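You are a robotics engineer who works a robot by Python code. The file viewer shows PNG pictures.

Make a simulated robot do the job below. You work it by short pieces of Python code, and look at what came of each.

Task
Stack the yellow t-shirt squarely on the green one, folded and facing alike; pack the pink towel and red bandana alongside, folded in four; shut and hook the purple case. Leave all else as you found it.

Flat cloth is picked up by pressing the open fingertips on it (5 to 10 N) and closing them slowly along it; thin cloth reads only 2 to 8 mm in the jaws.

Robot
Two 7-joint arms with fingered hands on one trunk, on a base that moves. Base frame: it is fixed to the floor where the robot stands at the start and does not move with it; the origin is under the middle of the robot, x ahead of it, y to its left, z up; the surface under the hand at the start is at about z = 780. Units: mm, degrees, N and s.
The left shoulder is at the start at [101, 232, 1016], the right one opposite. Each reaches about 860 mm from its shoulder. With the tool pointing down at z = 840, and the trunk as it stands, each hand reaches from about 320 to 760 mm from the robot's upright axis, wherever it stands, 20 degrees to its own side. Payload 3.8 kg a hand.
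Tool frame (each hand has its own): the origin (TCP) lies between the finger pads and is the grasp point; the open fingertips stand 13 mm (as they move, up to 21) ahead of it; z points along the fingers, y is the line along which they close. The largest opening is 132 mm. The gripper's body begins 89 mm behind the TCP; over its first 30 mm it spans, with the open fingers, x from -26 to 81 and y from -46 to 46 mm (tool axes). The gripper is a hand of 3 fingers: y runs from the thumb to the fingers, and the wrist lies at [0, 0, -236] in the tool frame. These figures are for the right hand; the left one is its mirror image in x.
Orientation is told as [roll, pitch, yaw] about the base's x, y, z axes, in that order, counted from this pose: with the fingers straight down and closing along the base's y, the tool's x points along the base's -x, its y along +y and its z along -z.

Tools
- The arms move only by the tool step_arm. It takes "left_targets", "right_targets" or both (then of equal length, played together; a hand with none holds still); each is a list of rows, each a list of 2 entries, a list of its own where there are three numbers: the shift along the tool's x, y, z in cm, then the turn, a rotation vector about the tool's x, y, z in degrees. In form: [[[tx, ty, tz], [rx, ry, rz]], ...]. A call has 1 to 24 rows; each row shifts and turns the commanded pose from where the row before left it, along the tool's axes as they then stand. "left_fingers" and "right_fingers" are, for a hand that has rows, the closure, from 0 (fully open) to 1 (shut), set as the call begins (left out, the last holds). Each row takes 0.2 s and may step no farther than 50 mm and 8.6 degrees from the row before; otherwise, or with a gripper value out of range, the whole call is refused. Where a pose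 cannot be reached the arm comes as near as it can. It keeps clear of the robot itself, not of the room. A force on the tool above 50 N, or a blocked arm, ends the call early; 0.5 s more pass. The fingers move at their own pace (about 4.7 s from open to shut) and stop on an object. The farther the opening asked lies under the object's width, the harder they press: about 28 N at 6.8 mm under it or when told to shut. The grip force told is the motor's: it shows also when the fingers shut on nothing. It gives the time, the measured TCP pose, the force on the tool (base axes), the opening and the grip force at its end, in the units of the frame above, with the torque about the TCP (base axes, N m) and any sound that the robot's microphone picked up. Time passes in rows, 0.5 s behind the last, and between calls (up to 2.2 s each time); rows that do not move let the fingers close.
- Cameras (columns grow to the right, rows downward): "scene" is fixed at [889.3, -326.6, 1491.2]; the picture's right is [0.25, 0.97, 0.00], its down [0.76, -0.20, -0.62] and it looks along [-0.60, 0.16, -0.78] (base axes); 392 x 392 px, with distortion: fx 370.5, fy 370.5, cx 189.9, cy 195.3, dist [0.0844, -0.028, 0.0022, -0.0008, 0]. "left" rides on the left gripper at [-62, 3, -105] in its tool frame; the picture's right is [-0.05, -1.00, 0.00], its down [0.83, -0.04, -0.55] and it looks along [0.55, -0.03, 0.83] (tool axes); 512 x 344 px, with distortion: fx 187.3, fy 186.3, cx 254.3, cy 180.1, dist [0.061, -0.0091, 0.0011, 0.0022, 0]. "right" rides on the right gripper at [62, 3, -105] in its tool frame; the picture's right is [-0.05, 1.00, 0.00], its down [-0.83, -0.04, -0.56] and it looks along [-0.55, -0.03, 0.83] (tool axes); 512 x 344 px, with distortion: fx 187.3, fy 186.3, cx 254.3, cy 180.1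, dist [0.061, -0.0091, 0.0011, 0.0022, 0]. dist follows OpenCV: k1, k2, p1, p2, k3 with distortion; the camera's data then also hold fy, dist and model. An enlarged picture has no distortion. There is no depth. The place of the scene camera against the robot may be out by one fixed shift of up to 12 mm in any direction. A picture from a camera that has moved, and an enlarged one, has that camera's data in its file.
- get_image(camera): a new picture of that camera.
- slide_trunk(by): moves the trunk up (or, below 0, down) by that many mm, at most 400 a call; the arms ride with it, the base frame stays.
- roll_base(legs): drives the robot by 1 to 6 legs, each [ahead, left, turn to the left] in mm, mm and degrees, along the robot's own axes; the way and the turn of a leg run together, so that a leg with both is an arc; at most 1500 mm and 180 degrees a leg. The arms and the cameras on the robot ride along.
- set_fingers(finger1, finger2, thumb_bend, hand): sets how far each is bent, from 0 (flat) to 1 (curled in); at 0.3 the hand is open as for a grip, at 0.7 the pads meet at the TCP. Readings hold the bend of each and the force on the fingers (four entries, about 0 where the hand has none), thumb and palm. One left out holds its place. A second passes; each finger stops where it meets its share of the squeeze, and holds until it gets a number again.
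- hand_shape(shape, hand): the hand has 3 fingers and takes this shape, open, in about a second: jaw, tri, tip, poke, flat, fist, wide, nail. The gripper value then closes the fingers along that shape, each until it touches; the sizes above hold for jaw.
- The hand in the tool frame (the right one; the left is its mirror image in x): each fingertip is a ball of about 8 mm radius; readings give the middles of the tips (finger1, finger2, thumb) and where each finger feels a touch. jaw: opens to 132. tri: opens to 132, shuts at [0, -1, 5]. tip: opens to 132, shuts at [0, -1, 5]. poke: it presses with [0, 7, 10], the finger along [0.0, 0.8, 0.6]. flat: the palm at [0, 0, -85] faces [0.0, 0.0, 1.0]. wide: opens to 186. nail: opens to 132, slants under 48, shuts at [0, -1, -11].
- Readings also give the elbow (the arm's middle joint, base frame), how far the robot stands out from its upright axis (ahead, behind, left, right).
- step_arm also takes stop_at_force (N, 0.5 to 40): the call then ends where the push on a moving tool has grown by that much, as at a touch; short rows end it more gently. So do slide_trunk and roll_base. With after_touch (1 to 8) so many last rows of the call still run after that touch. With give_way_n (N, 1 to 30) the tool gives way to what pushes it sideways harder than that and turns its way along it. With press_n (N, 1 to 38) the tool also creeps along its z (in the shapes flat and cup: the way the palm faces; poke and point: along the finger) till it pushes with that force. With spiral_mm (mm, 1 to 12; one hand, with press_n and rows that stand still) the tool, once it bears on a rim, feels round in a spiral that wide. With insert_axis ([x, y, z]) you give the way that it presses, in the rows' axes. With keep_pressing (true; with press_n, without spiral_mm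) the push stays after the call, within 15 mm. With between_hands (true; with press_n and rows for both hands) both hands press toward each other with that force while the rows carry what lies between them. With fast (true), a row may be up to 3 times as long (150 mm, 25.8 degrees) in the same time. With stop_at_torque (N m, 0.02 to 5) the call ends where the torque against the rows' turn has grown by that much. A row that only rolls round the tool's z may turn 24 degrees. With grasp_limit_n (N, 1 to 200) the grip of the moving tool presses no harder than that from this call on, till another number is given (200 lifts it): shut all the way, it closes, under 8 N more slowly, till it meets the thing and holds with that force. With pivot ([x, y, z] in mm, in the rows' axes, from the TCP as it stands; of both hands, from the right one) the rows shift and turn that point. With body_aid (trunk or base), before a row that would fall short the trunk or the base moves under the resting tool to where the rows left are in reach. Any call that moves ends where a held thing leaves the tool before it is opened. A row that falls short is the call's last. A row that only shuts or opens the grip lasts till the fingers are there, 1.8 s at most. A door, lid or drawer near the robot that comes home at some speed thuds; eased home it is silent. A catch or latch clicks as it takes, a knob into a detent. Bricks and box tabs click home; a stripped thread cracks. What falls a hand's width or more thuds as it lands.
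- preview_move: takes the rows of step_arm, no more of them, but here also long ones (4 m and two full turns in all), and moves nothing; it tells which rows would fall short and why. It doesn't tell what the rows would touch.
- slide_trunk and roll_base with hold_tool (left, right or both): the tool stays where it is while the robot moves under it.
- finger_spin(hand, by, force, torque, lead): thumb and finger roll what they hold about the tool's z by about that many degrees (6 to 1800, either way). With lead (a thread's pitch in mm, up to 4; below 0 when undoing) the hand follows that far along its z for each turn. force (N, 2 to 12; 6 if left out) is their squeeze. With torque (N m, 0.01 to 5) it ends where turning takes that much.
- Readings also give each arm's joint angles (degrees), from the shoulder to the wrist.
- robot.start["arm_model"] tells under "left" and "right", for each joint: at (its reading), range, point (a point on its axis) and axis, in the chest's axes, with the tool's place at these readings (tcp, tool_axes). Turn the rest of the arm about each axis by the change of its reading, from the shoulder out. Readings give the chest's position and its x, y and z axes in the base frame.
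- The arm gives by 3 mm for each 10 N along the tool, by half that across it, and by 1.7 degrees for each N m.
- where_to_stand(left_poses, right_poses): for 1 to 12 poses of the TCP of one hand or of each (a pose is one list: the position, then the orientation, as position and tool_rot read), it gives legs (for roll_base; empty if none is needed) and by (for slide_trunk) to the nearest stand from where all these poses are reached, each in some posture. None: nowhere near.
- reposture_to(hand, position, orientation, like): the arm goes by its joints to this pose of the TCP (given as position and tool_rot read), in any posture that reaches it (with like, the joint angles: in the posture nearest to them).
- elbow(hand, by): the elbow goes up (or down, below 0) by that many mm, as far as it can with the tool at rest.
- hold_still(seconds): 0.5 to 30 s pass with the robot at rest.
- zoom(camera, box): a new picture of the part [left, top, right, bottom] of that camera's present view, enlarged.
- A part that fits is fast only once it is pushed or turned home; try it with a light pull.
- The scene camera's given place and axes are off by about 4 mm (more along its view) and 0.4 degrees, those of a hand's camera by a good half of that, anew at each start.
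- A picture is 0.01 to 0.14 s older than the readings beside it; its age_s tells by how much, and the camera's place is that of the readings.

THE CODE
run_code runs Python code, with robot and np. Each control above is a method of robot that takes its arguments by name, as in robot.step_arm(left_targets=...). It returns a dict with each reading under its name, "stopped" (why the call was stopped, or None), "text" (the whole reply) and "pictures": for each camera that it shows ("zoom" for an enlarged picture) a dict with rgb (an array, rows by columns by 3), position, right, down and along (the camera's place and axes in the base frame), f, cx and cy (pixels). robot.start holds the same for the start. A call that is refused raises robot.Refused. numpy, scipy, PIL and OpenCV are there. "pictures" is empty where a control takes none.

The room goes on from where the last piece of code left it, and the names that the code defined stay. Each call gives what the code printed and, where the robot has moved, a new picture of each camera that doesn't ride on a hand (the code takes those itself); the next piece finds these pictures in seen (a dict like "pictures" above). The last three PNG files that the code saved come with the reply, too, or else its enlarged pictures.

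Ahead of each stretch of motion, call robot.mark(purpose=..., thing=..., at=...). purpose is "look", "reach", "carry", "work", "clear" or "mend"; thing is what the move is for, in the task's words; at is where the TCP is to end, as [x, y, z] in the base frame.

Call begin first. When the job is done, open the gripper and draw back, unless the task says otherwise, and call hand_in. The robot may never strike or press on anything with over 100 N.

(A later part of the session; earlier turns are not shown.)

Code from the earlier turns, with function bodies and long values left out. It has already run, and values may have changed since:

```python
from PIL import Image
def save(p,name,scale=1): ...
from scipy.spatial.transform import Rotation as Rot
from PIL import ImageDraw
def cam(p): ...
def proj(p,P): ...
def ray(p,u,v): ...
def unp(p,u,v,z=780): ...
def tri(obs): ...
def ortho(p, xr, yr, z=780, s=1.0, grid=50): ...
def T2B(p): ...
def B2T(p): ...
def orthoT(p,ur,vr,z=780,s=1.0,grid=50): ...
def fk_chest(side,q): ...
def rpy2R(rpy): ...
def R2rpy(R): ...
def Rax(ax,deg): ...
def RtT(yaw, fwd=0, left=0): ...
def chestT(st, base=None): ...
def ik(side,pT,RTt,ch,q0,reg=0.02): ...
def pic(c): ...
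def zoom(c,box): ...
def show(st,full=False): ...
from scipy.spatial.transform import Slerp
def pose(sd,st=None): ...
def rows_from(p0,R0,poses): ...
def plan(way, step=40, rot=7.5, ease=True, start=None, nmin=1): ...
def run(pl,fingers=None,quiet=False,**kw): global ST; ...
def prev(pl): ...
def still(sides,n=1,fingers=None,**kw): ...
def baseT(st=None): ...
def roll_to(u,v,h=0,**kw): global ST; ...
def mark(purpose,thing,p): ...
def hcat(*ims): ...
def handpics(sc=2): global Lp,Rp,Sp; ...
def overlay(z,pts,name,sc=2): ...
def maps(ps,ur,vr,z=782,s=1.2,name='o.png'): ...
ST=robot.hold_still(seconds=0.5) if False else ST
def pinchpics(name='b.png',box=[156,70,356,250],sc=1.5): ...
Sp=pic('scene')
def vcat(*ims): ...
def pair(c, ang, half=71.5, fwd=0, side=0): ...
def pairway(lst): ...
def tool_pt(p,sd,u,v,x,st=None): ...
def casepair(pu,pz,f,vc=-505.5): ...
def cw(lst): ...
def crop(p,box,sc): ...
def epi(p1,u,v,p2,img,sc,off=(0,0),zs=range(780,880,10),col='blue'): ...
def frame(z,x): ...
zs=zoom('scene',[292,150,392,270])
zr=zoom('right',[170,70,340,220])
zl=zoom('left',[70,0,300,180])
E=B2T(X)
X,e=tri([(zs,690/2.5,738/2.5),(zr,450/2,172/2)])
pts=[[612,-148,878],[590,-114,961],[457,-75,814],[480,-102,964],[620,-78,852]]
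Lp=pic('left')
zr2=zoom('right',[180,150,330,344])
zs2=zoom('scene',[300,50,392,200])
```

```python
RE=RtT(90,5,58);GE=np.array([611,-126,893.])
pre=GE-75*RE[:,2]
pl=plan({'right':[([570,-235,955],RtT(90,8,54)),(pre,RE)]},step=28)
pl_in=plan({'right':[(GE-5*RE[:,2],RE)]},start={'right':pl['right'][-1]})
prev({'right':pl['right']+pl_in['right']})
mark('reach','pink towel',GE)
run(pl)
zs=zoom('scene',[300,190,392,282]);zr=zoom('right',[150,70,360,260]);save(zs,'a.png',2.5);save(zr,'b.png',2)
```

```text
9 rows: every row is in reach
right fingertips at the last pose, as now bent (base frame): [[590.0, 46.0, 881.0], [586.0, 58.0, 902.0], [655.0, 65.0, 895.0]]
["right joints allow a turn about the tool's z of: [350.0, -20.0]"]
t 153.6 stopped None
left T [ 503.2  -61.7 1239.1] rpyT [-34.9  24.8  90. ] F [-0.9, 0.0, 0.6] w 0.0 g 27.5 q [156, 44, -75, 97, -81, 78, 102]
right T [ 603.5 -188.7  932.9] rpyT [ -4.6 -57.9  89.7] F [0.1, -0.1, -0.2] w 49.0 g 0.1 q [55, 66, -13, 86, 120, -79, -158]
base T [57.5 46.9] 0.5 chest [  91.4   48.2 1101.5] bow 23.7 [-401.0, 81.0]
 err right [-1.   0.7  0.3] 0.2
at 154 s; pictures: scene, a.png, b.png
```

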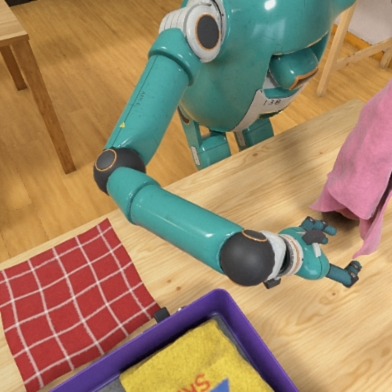

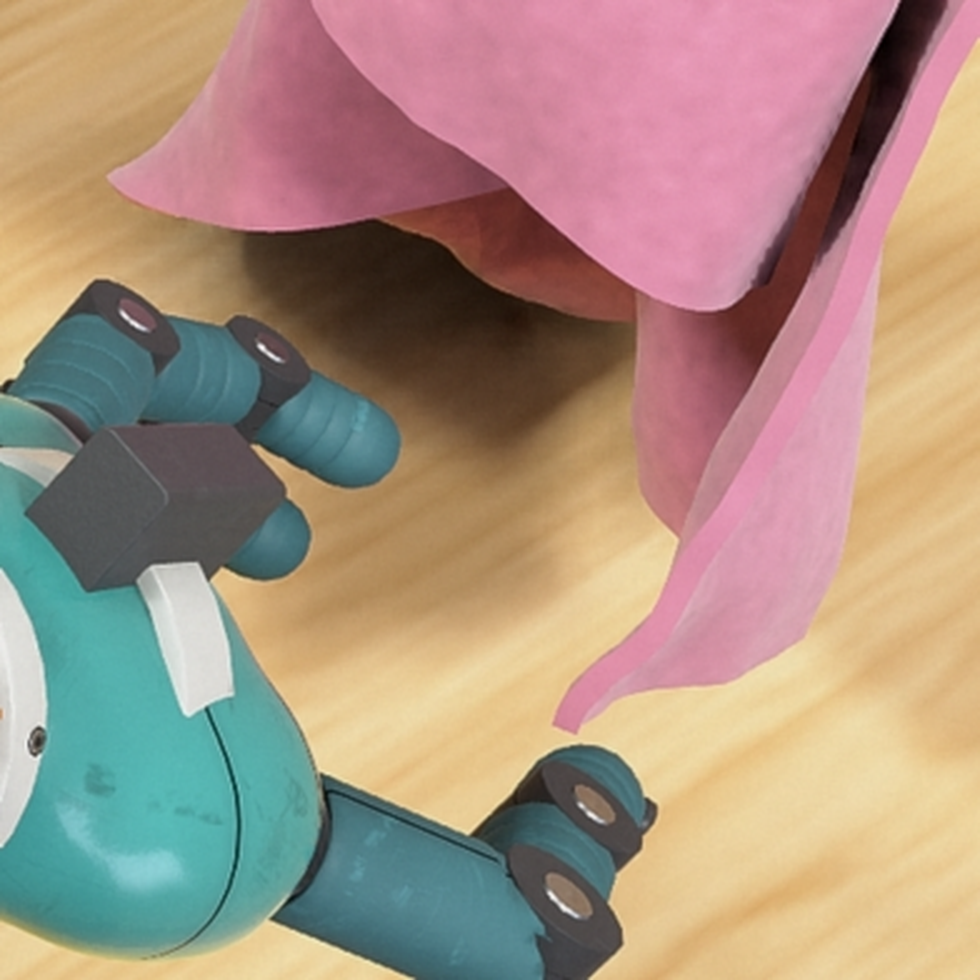

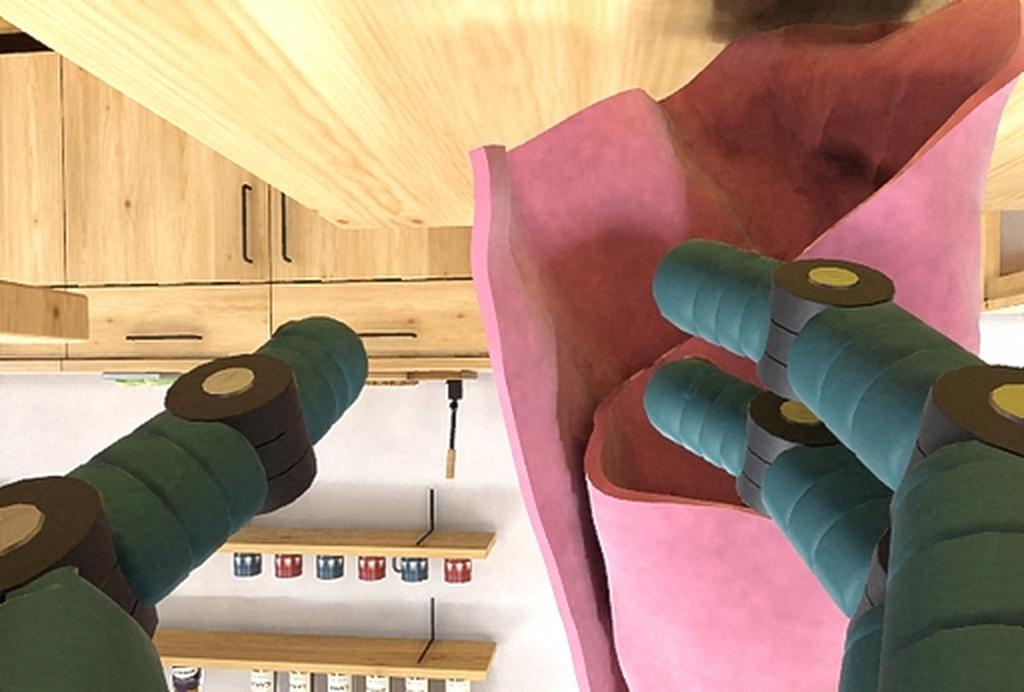

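```python
P,R=pose('right')
tips=[P+R@np.array(t) for t in ST['right_fingertips']]
for t in tips: print(t.round(),(proj(zs,T2B(t))*2.5).round(),(proj(zr,T2B(t))*2).round())
X,e=tri([(zs,565/2.5,729/2.5),(zr,478/2,150/2)]);E=B2T(X);print('E',E.round(1),np.round(e,1),(R.T@(E-P)).round(1))
im=Image.fromarray(zr['rgb']).resize((1024,692),Image.LANCZOS);d=ImageDraw.Draw(im)
for (u,v) in [(590,680),(648,632),(690,540),(760,430)]:
    best=None
    for z in range(860,980,2):
        X=unp(zs,u/2.5,v/2.5,z);q=proj(zr,X)*2
        xe=np.interp(q[1],[150,250,300,380,470,560,690],[478,478,485,502,522,545,580])
        if best is None or abs(q[0]-xe)<best[0]: best=(abs(q[0]-xe),B2T(X).round(),(R.T@(B2T(X)-P)).round(),q.round())
    print((u,v),best)
```

```text
[ 571. -188.  918.] [215. 527.] [700. 280.]
[ 572. -176.  939.] [310. 427.] [685. 402.]
[ 639. -188.  932.] [546. 792.] [324. 364.]
E [ 618.7 -136.9  876.8] [1.3 1.3] [20.  -8.9 74.7]
(590, 680) (np.float64(0.5861720358034859), array([ 618., -135.,  888.]), array([ 9., -9., 71.]), array([477., 195.]))
(648, 632) (np.float64(1.0815378893850038), array([ 619., -127.,  898.]), array([-4., -9., 72.]), array([479., 241.]))
(690, 540) (np.float64(0.34486773297930995), array([ 615., -125.,  922.]), array([-25.,  -7.,  60.]), array([492., 331.]))
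(760, 430) (np.float64(1.0808417641000574), array([ 612., -117.,  944.]), array([-48.,  -4.,  56.]), array([508., 411.]))
at 154 s; pictures: none, as the robot has not moved
```

```python
ou,ov=-48,-13
X,e=tri([(zs,(565+ou)/2.5,(729+ov)/2.5),(zr,478/2,150/2)]);E=B2T(X);print('E',E.round(1),np.round(e,1),(R.T@(E-P)).round(1))
for (u,v) in [(590,680),(648,632),(690,540),(760,430)]:
    best=None
    for z in range(860,980,2):
        X=unp(zs,(u+ou)/2.5,(v+ov)/2.5,z);q=proj(zr,X)*2
        xe=np.interp(q[1],[150,250,300,380,470,560,690],[478,478,485,502,522,545,580])
        if best is None or abs(q[0]-xe)<best[0]: best=(abs(q[0]-xe),B2T(X).round(),(R.T@(B2T(X)-P)).round(),q.round())
    print((u,v),best)
```

```text
E [ 615.4 -146.   880.7] [0.7 0.7] [21.5 -6.5 64.6]
(590, 680) (np.float64(1.1284194390037783), array([ 616., -151.,  904.]), array([ 5., -8., 48.]), array([477., 245.]))
(648, 632) (np.float64(1.804875365375267), array([ 616., -140.,  910.]), array([-6., -7., 54.]), array([484., 278.]))
(690, 540) (np.float64(0.3098431465978706), array([ 612., -138.,  932.]), array([-26.,  -5.,  44.]), array([499., 367.]))
(760, 430) (np.float64(1.1500680759882016), array([ 608., -128.,  952.]), array([-49.,  -1.,  42.]), array([517., 443.]))
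at 154 s; pictures: none, as the robot has not moved
```

```python
run(plan({'right':[(P+R@np.array([-3,-6,69.]),R)]},step=20),{'right':0.70},quiet=True)
zr=zoom('right',[150,70,360,260]);save(zr,'a.png',2)
still(['right'],n=7,fingers={'right':1})
zr=zoom('right',[150,70,360,260]);save(zr,'b.png',2)
zs=zoom('scene',[300,190,392,282]);save(zs,'c.png',2.5)
```

```text
["right joints allow a turn about the tool's z of: [350.0, -20.0]"]
["right joints allow a turn about the tool's z of: [350.0, -20.0]"]
t 158.4 stopped None
left T [ 503.2  -61.4 1239. ] rpyT [-34.9  24.8  90. ] F [-0.7, 0.3, 0.4] w 0.0 g 28.0 q [156, 44, -75, 97, -81, 78, 102]
right T [ 615.5 -129.2  899.5] rpyT [ -4.9 -58.2  89.9] F [-0.2, -0.2, 0.2] w 0.0 g 27.9 q [57, 59, -18, 87, 114, -74, -155]
base T [57.5 46.9] 0.5 chest [  91.4   48.2 1101.5] bow 23.7 [-401.0, 81.0]
 err right [ 0.5 -0.1  0.1] 0.0
at 158 s; pictures: scene, a.png, b.png, c.png
```

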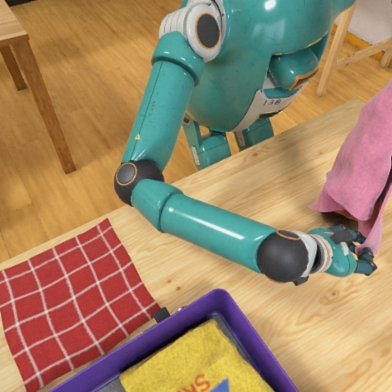

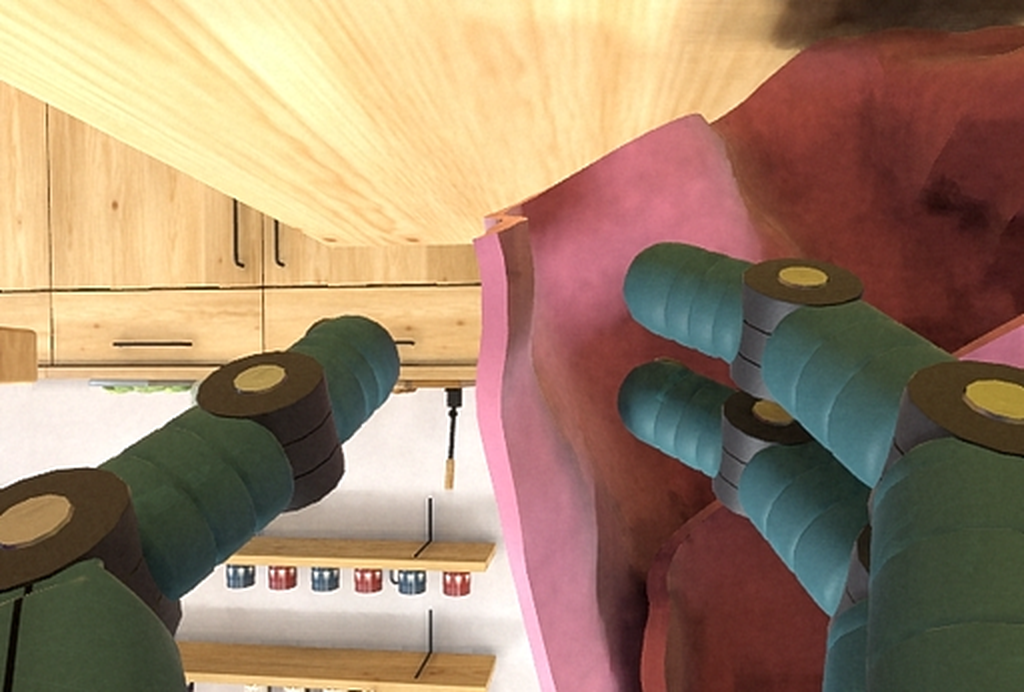

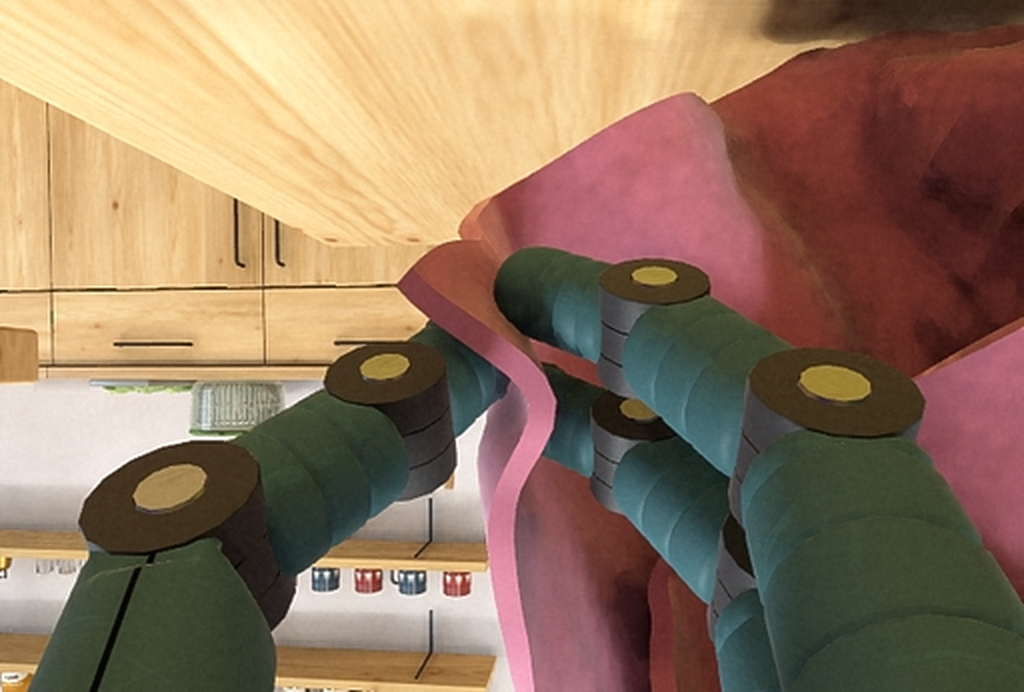

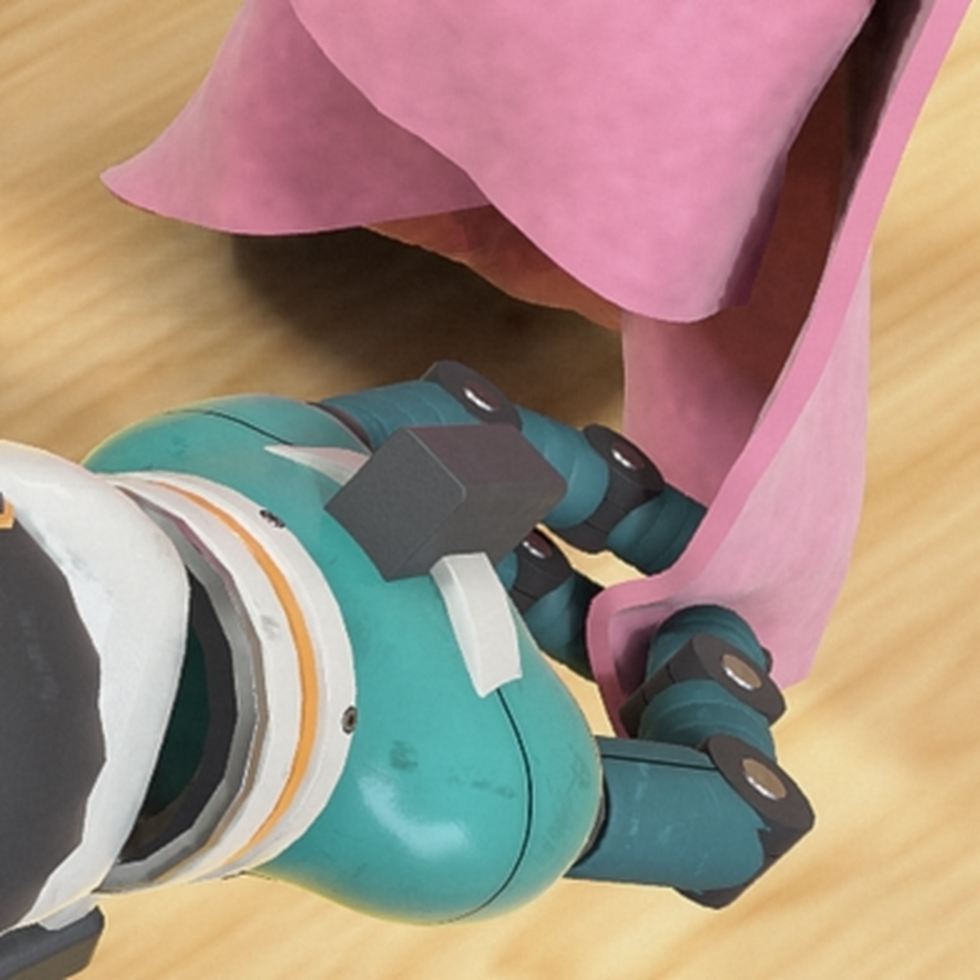

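```python
pL,RL=pose('left');pR,RR_=pose('right')
Rf=RtT(90,20)
sl=Slerp([0,1],Rot.from_matrix([RL,Rf]));sr=Slerp([0,1],Rot.from_matrix([RR_,Rf]))
c0=(pL+pR)/2;d0=pL-pR;L0_=np.linalg.norm(d0);c1=np.array([492,-15,1125.]);d1=np.array([0,1.,0])
rv=np.cross(d0/L0_,d1);rv=rv/np.linalg.norm(rv)*np.arccos(d0@d1/L0_)
way={'left':[],'right':[]}
for t in (0.25,0.5,0.75,1):
    d=Rot.from_rotvec(rv*t).apply(d0/L0_)*(L0_+(354-L0_)*min(1,2*t)-6*np.sin(np.pi*t))
    c=c0+(c1-c0)*t+np.array([0,0,35*np.sin(np.pi*t)])
    way['left'].append((c+d/2,sl([t]).as_matrix()[0]));way['right'].append((c-d/2,sr([t]).as_matrix()[0]))
    print((c+d/2).round(),(c-d/2).round())
pl=plan(way,step=25,rot=6)
prev(pl)
mark('work','pink towel',[492,-192,1125])
run(pl)
handpics();save(Sp,'s.png',2.5)
```

```text
[ 495.   15. 1253.] [ 590. -165.  963.]
[ 491.   79. 1237.] [ 561. -189. 1027.]
[ 490.  129. 1192.] [ 527. -200. 1080.]
[ 492.  162. 1125.] [ 492. -192. 1125.]
13 rows: every row is in reach
left fingertips at the last pose, as now bent (base frame): [[422.0, 311.0, 1120.0], [426.0, 287.0, 1118.0], [431.0, 301.0, 1123.0]]
right fingertips at the last pose, as now bent (base frame): [[527.0, -52.0, 1118.0], [521.0, -29.0, 1118.0], [536.0, -37.0, 1123.0]]
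["left joints allow a turn about the tool's z of: [250.0, -90.0]", "right joints allow a turn about the tool's z of: [280.0, -60.0]"]
t 161.5 stopped None
left T [ 492.7  161.9 1124.5] rpyT [-19.9   0.   89.7] F [0.3, 0.6, 0.0] w 0.0 g 27.5 q [144, 68, -78, 116, -71, 93, 80]
right T [ 492.5 -192.3 1125.4] rpyT [-19.6   0.   89.8] F [0.5, -0.1, -0.5] w 0.0 g 28.0 q [110, 82, -37, 120, 104, -111, -112]
base T [57.5 46.9] 0.5 chest [  90.9   48.2 1102.3] bow 23.6 [-401.0, 81.0]
 err left [ 0.7 -0.1 -0.5] 0.3
 err right [ 0.5 -0.3  0.4] 0.4
at 162 s; pictures: scene, l.png, r.png, s.png
```

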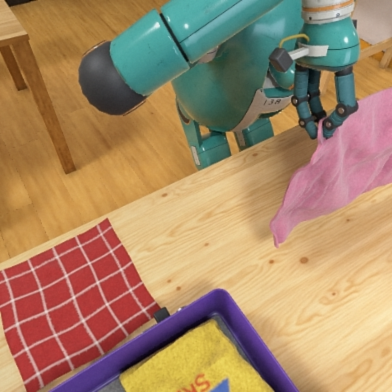

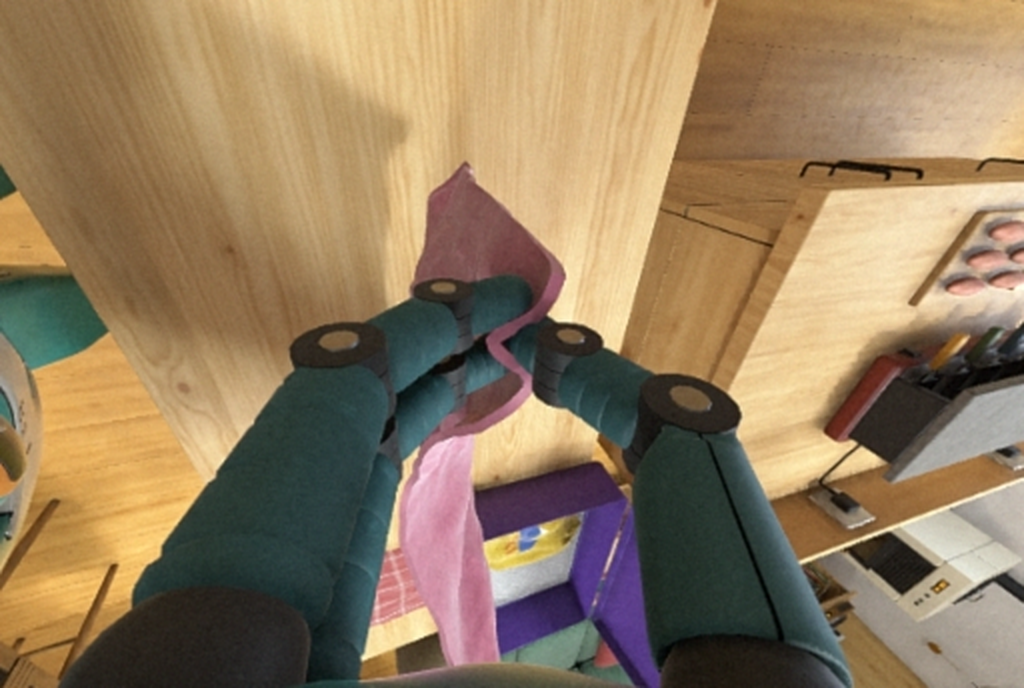

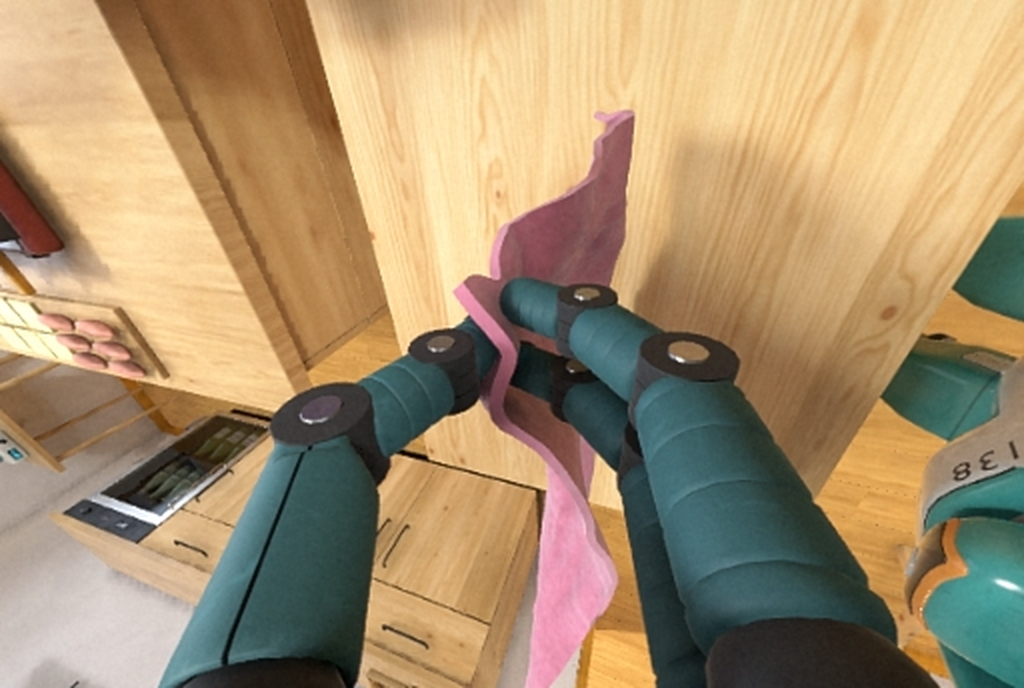

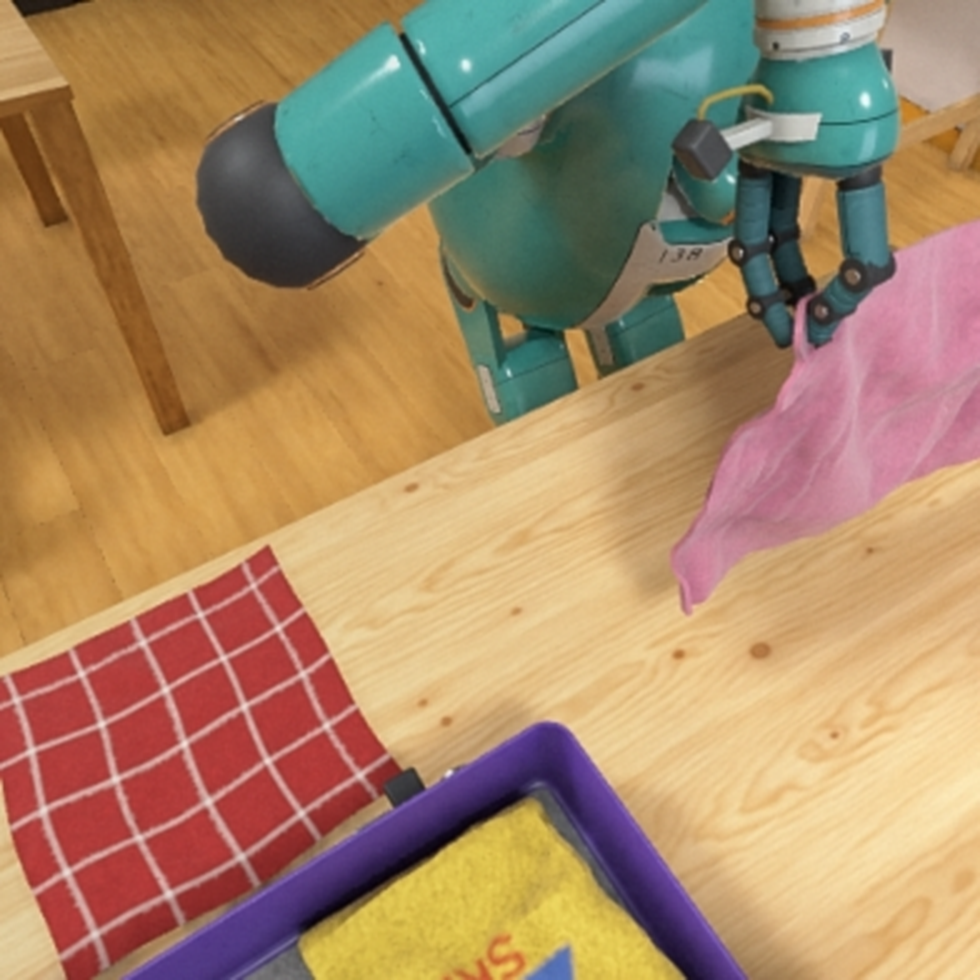

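```python
zs=zoom('scene',[255,80,392,260]);zr=zoom('right',[230,30,350,170]);zl=zoom('left',[180,50,310,190])
save(zs,'a.png',2.5);save(zr,'b.png',2);save(zl,'c.png',2)
```

```text
at 164 s; pictures: a.png, b.png, c.png
```

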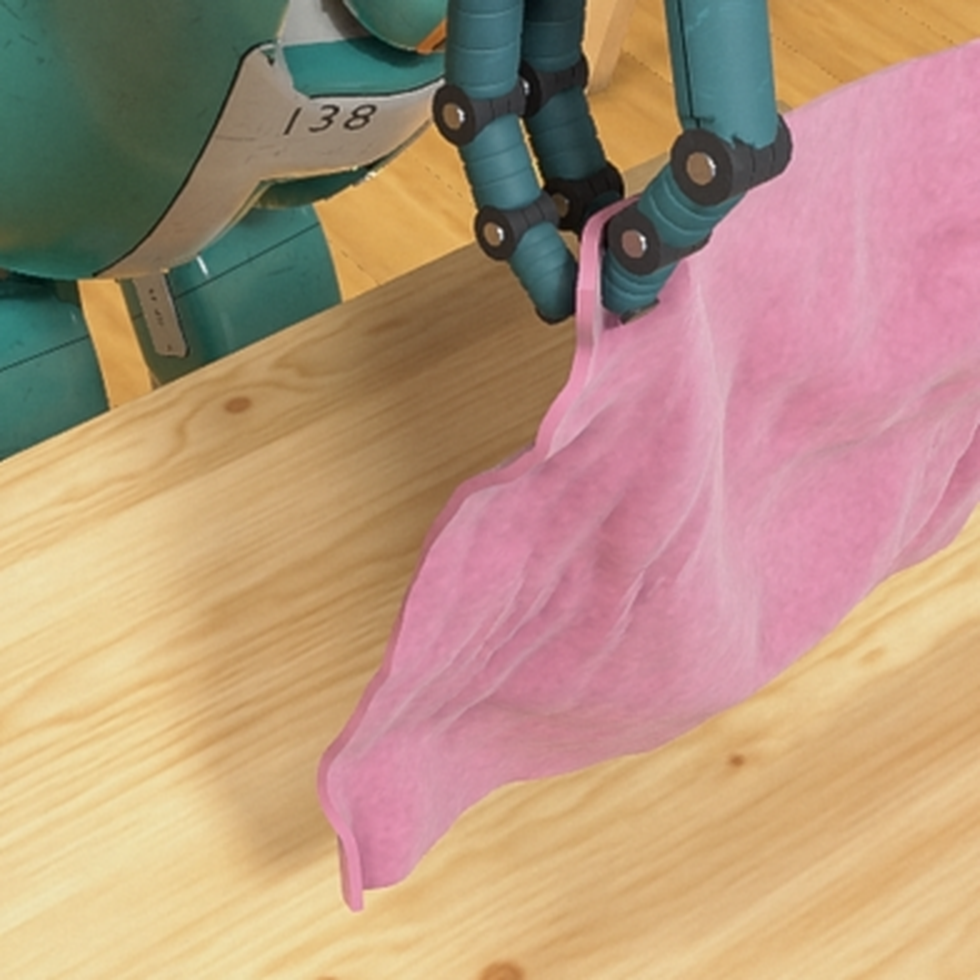

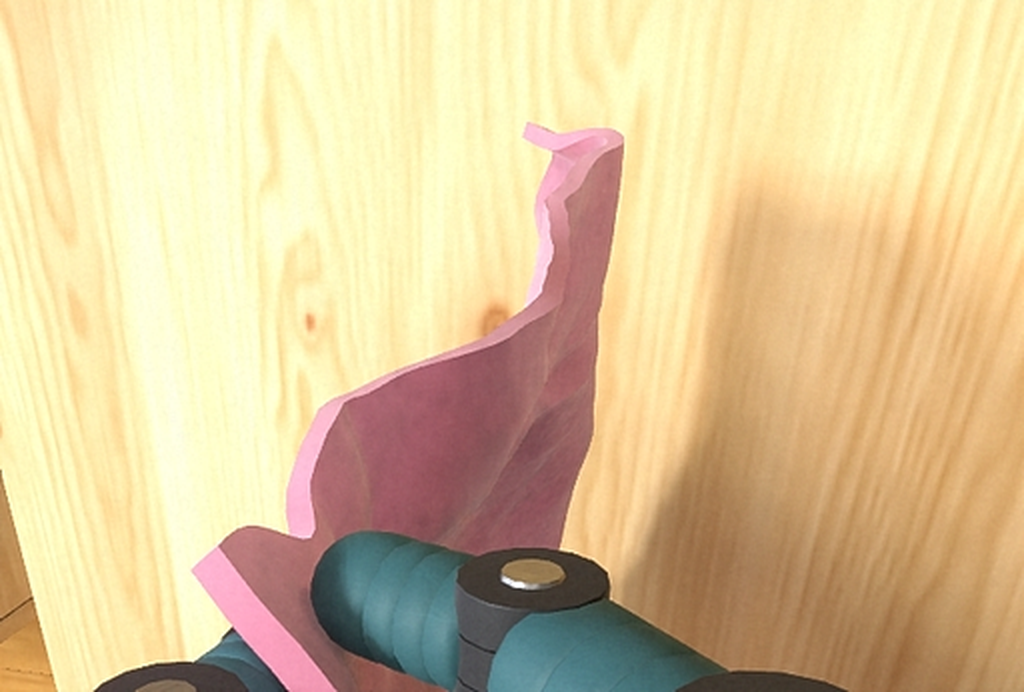

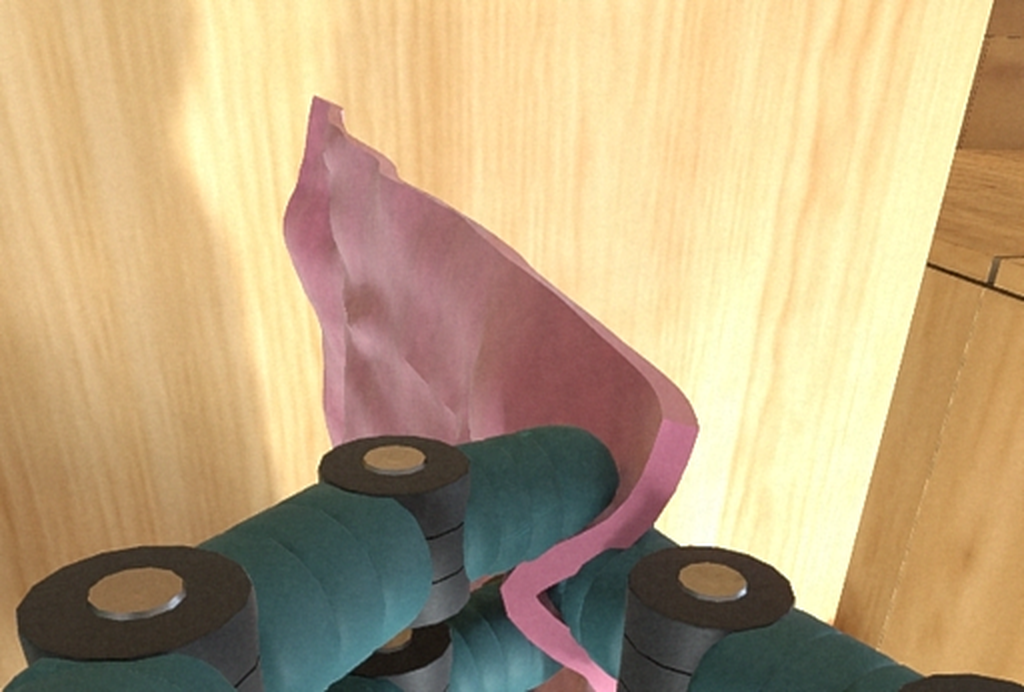

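```python
def fixs(p):
    q=dict(p);q['position']=np.array(p['position'])-9.5*np.array(p['right'])-2*np.array(p['down']);return q
zs=fixs(zs)
for a,b in (((353,908),(528,130)),((322,790),(620,140)),((462,490),(548,290))):
    X,e=tri([(zs,a[0]/2.5,a[1]/2.5),(zr,b[0]/2,b[1]/2)]);print(B2T(X).round(),np.round(e,1))
for z in (830,845,860): print(z,B2T(unp(zl,318/2,98/2,z)).round(),B2T(unp(zl,287/2,230/2,z)).round(),B2T(unp(zs,760/2.5,688/2.5,z)).round(),B2T(unp(zs,500/2.5,788/2.5,z)).round(),B2T(unp(zs,945/2.5,545/2.5,z)).round())
```

```text
[ 518. -245.  870.] [1.8 1.8]
[ 487. -242.  903.] [2.4 2.4]
[ 486. -223. 1044.] [6.2 6.2]
830 [507. 194. 830.] [491. 150. 830.] [511. -14. 830.] [ 493. -138.  830.] [498. 112. 830.]
845 [505. 195. 845.] [490. 153. 845.] [516. -27. 845.] [ 498. -148.  845.] [503.  96. 845.]
860 [503. 196. 860.] [488. 156. 860.] [522. -40. 860.] [ 504. -158.  860.] [509.  81. 860.]
at 164 s; pictures: none, as the robot has not moved
```

```python
def tw(lst,vc=-18,half=185):
    w={'left':[],'right':[]}
    for a in lst:
        pu,pz,f=a[:3];h=a[3] if len(a)>3 else half
        R=RtT(90,f);off=R@np.array([0,0,4.])
        w['left'].append((np.array([pu,vc+h,pz])-off,R));w['right'].append((np.array([pu,vc-h,pz])-off,R))
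    return w
pl=plan(tw([(590,1110,25,183),(645,1075,28),(636,1038,28),(585,1012,25),(522,972,17),(476,925,5)]),step=22,rot=5)
prev(pl)
mark('work','pink towel',[476,-203,929])
run(pl)
handpics();save(Sp,'s.png',2.5)
```

```text
20 rows: every row is in reach
left fingertips at the last pose, as now bent (base frame): [[404.0, 310.0, 925.0], [407.0, 286.0, 922.0], [413.0, 301.0, 926.0]]
right fingertips at the last pose, as now bent (base frame): [[513.0, -68.0, 922.0], [508.0, -44.0, 924.0], [522.0, -53.0, 926.0]]
["left joints allow a turn about the tool's z of: [250.0, -90.0]", "right joints allow a turn about the tool's z of: [280.0, -50.0]"]
t 170.6 stopped None
left T [476.3 166.8 929. ] rpyT [-5.4  0.1 90.2] F [0.0, -0.3, -0.4] w 0.0 g 28.2 q [124, 65, -88, 124, -81, 78, 84]
right T [ 475.7 -202.6  929.1] rpyT [-5.4  0.  89.9] F [0.1, -0.1, 0.0] w 0.0 g 27.6 q [90, 87, -53, 129, 96, -91, -114]
base T [57.5 46.9] 0.5 chest [  90.9   48.2 1101.5] bow 23.7 [-401.0, 81.0]
 err left [ 0.6 -0.2  0. ] 0.5
 err right [0.1 0.4 0.1] 0.4
at 171 s; pictures: scene, l.png, r.png, s.png
```

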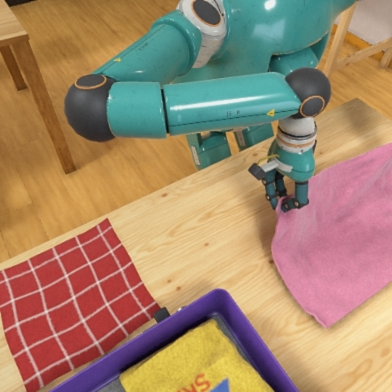

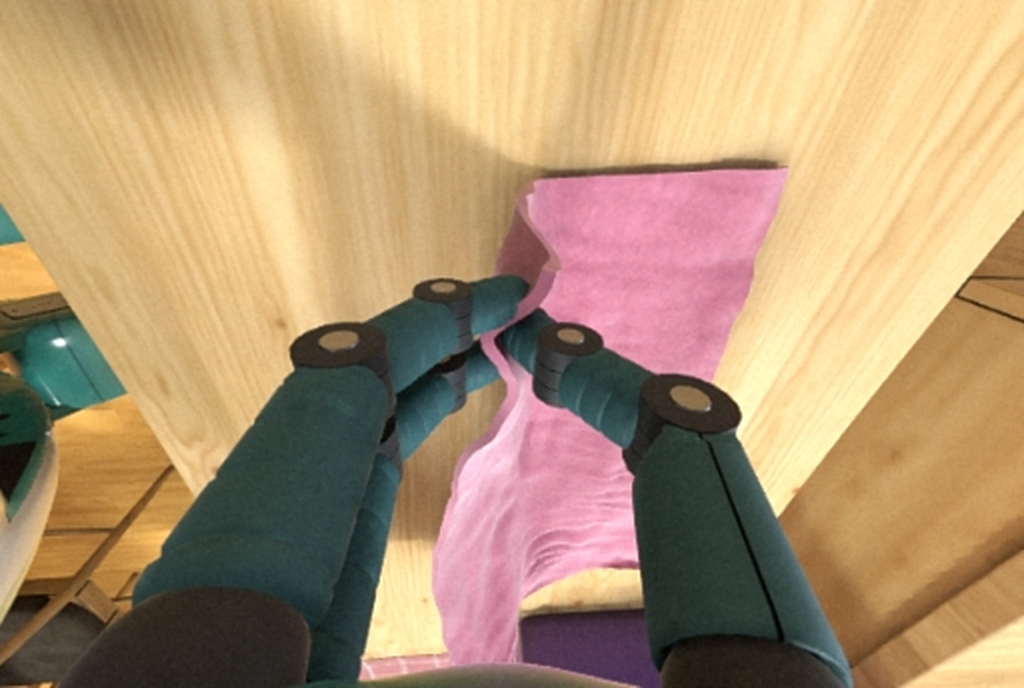

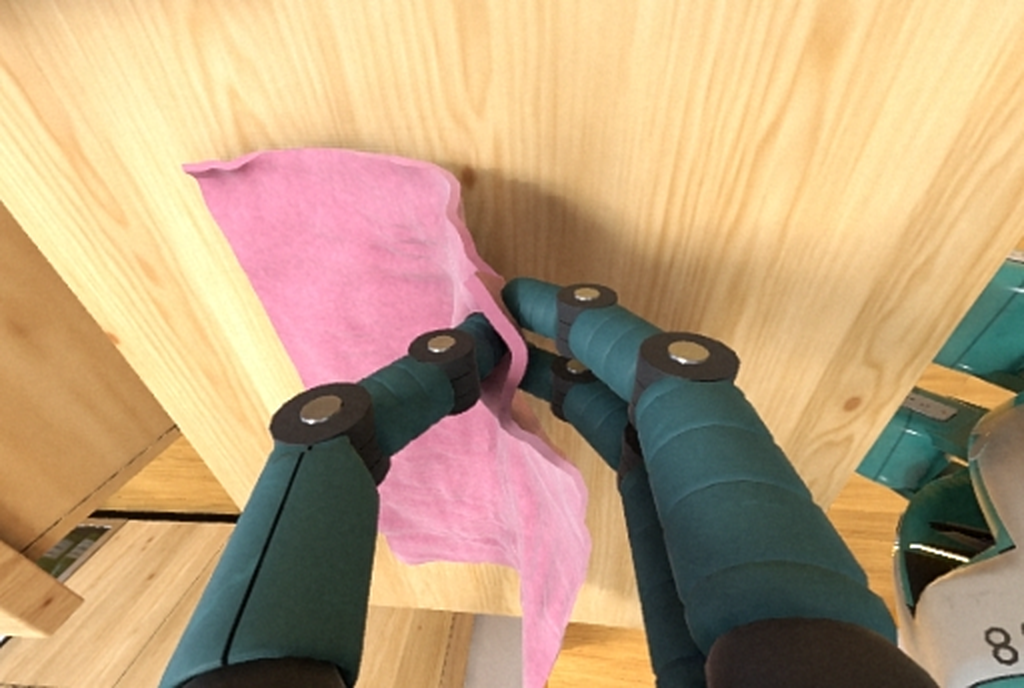

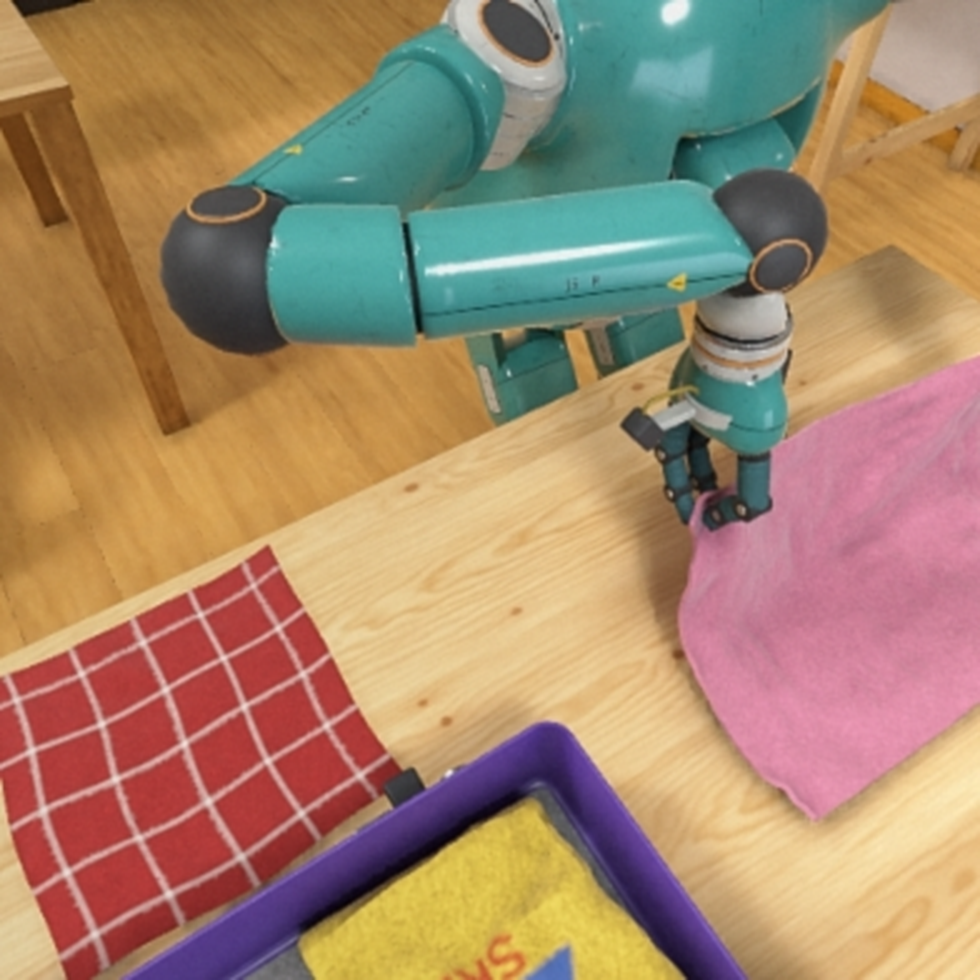

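```python
Sp=fixs(Sp)
print('L corner',B2T(unp(Lp,787/2,168/2,786)).round(),'L side',B2T(unp(Lp,545/2,179/2,786)).round())
print('R corner',B2T(unp(Rp,184/2,167/2,790)).round(),B2T(unp(Sp,818/2.5,821/2.5,788)).round(),'R side',B2T(unp(Rp,320/2,149/2,786)).round())
X,e=tri([(Sp,818/2.5,821/2.5),(Rp,184/2,167/2)]);print(B2T(X).round(),e)
hcat(orthoT(Lp,(420,720),(-80,260),z=786,s=2),orthoT(Rp,(420,720),(-300,40),z=786,s=2)).save('o.png')
```

```text
L corner [657. 203. 786.] L side [510. 194. 786.]
R corner [ 685. -243.  790.] [ 672. -233.  788.] R side [ 599. -250.  786.]
[ 673. -242.  804.] [1.8012629113350627, 1.801262911335109]
at 171 s; pictures: o.png
```

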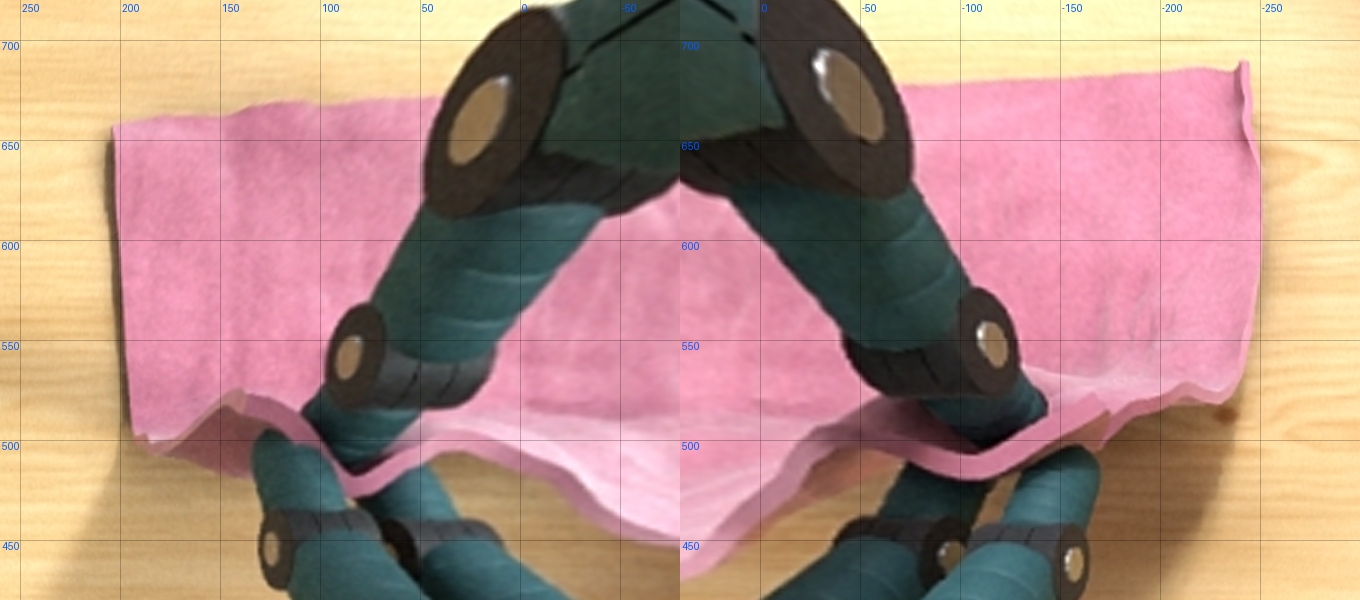

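```python
lst=[(505,933,0,0.2),(550,923,-7,0.5),(603,881,-13,0.8),(641,833,-17,1),(656,802,-19,1)]
w={'left':[],'right':[]}
for pu,pz,f,t in lst:
    R=RtT(90+3*t,f);off=R@np.array([0,0,4.])
    w['left'].append((np.array([pu-8*t,167+5*t,pz])-off,R));w['right'].append((np.array([pu+8*t,-203-18*t,pz])-off,R))
pl=plan(w,step=18,rot=5)
prev(pl)
mark('work','pink towel',[665,-221,806])
run(pl)
handpics()
hcat(orthoT(Lp,(460,720),(-80,260),z=790,s=2),orthoT(Rp,(460,720),(-300,40),z=790,s=2)).save('o.png')
```

```text
15 rows: every row is in reach
left fingertips at the last pose, as now bent (base frame): [[565.0, 365.0, 802.0], [569.0, 341.0, 801.0], [575.0, 356.0, 799.0]]
right fingertips at the last pose, as now bent (base frame): [[698.0, -30.0, 801.0], [692.0, -7.0, 802.0], [706.0, -14.0, 799.0]]
["left joints allow a turn about the tool's z of: [200.0, -140.0]", "right joints allow a turn about the tool's z of: [340.0, 0.0]"]
t 174.7 stopped None
left T [649.  172.2 805.8] rpyT [19.1 -0.9 92.7] F [-0.1, -0.8, 0.0] w 0.0 g 27.8 q [108, 29, -90, 37, -69, 94, 32]
right T [ 665.7 -220.2  805.2] rpyT [18.9 -0.9 93.4] F [-0.7, 0.6, 1.3] w 0.0 g 28.1 q [98, 40, -67, 34, 89, -103, -168]
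base T [57.5 46.9] 0.5 chest [  90.5   48.4 1101.9] bow 23.7 [-401.0, 81.0]
 err left [-0.3  0.2  0. ] 0.2
 err right [ 0.4  0.8 -0.6] 0.6
at 175 s; pictures: scene, l.png, r.png, o.png
```

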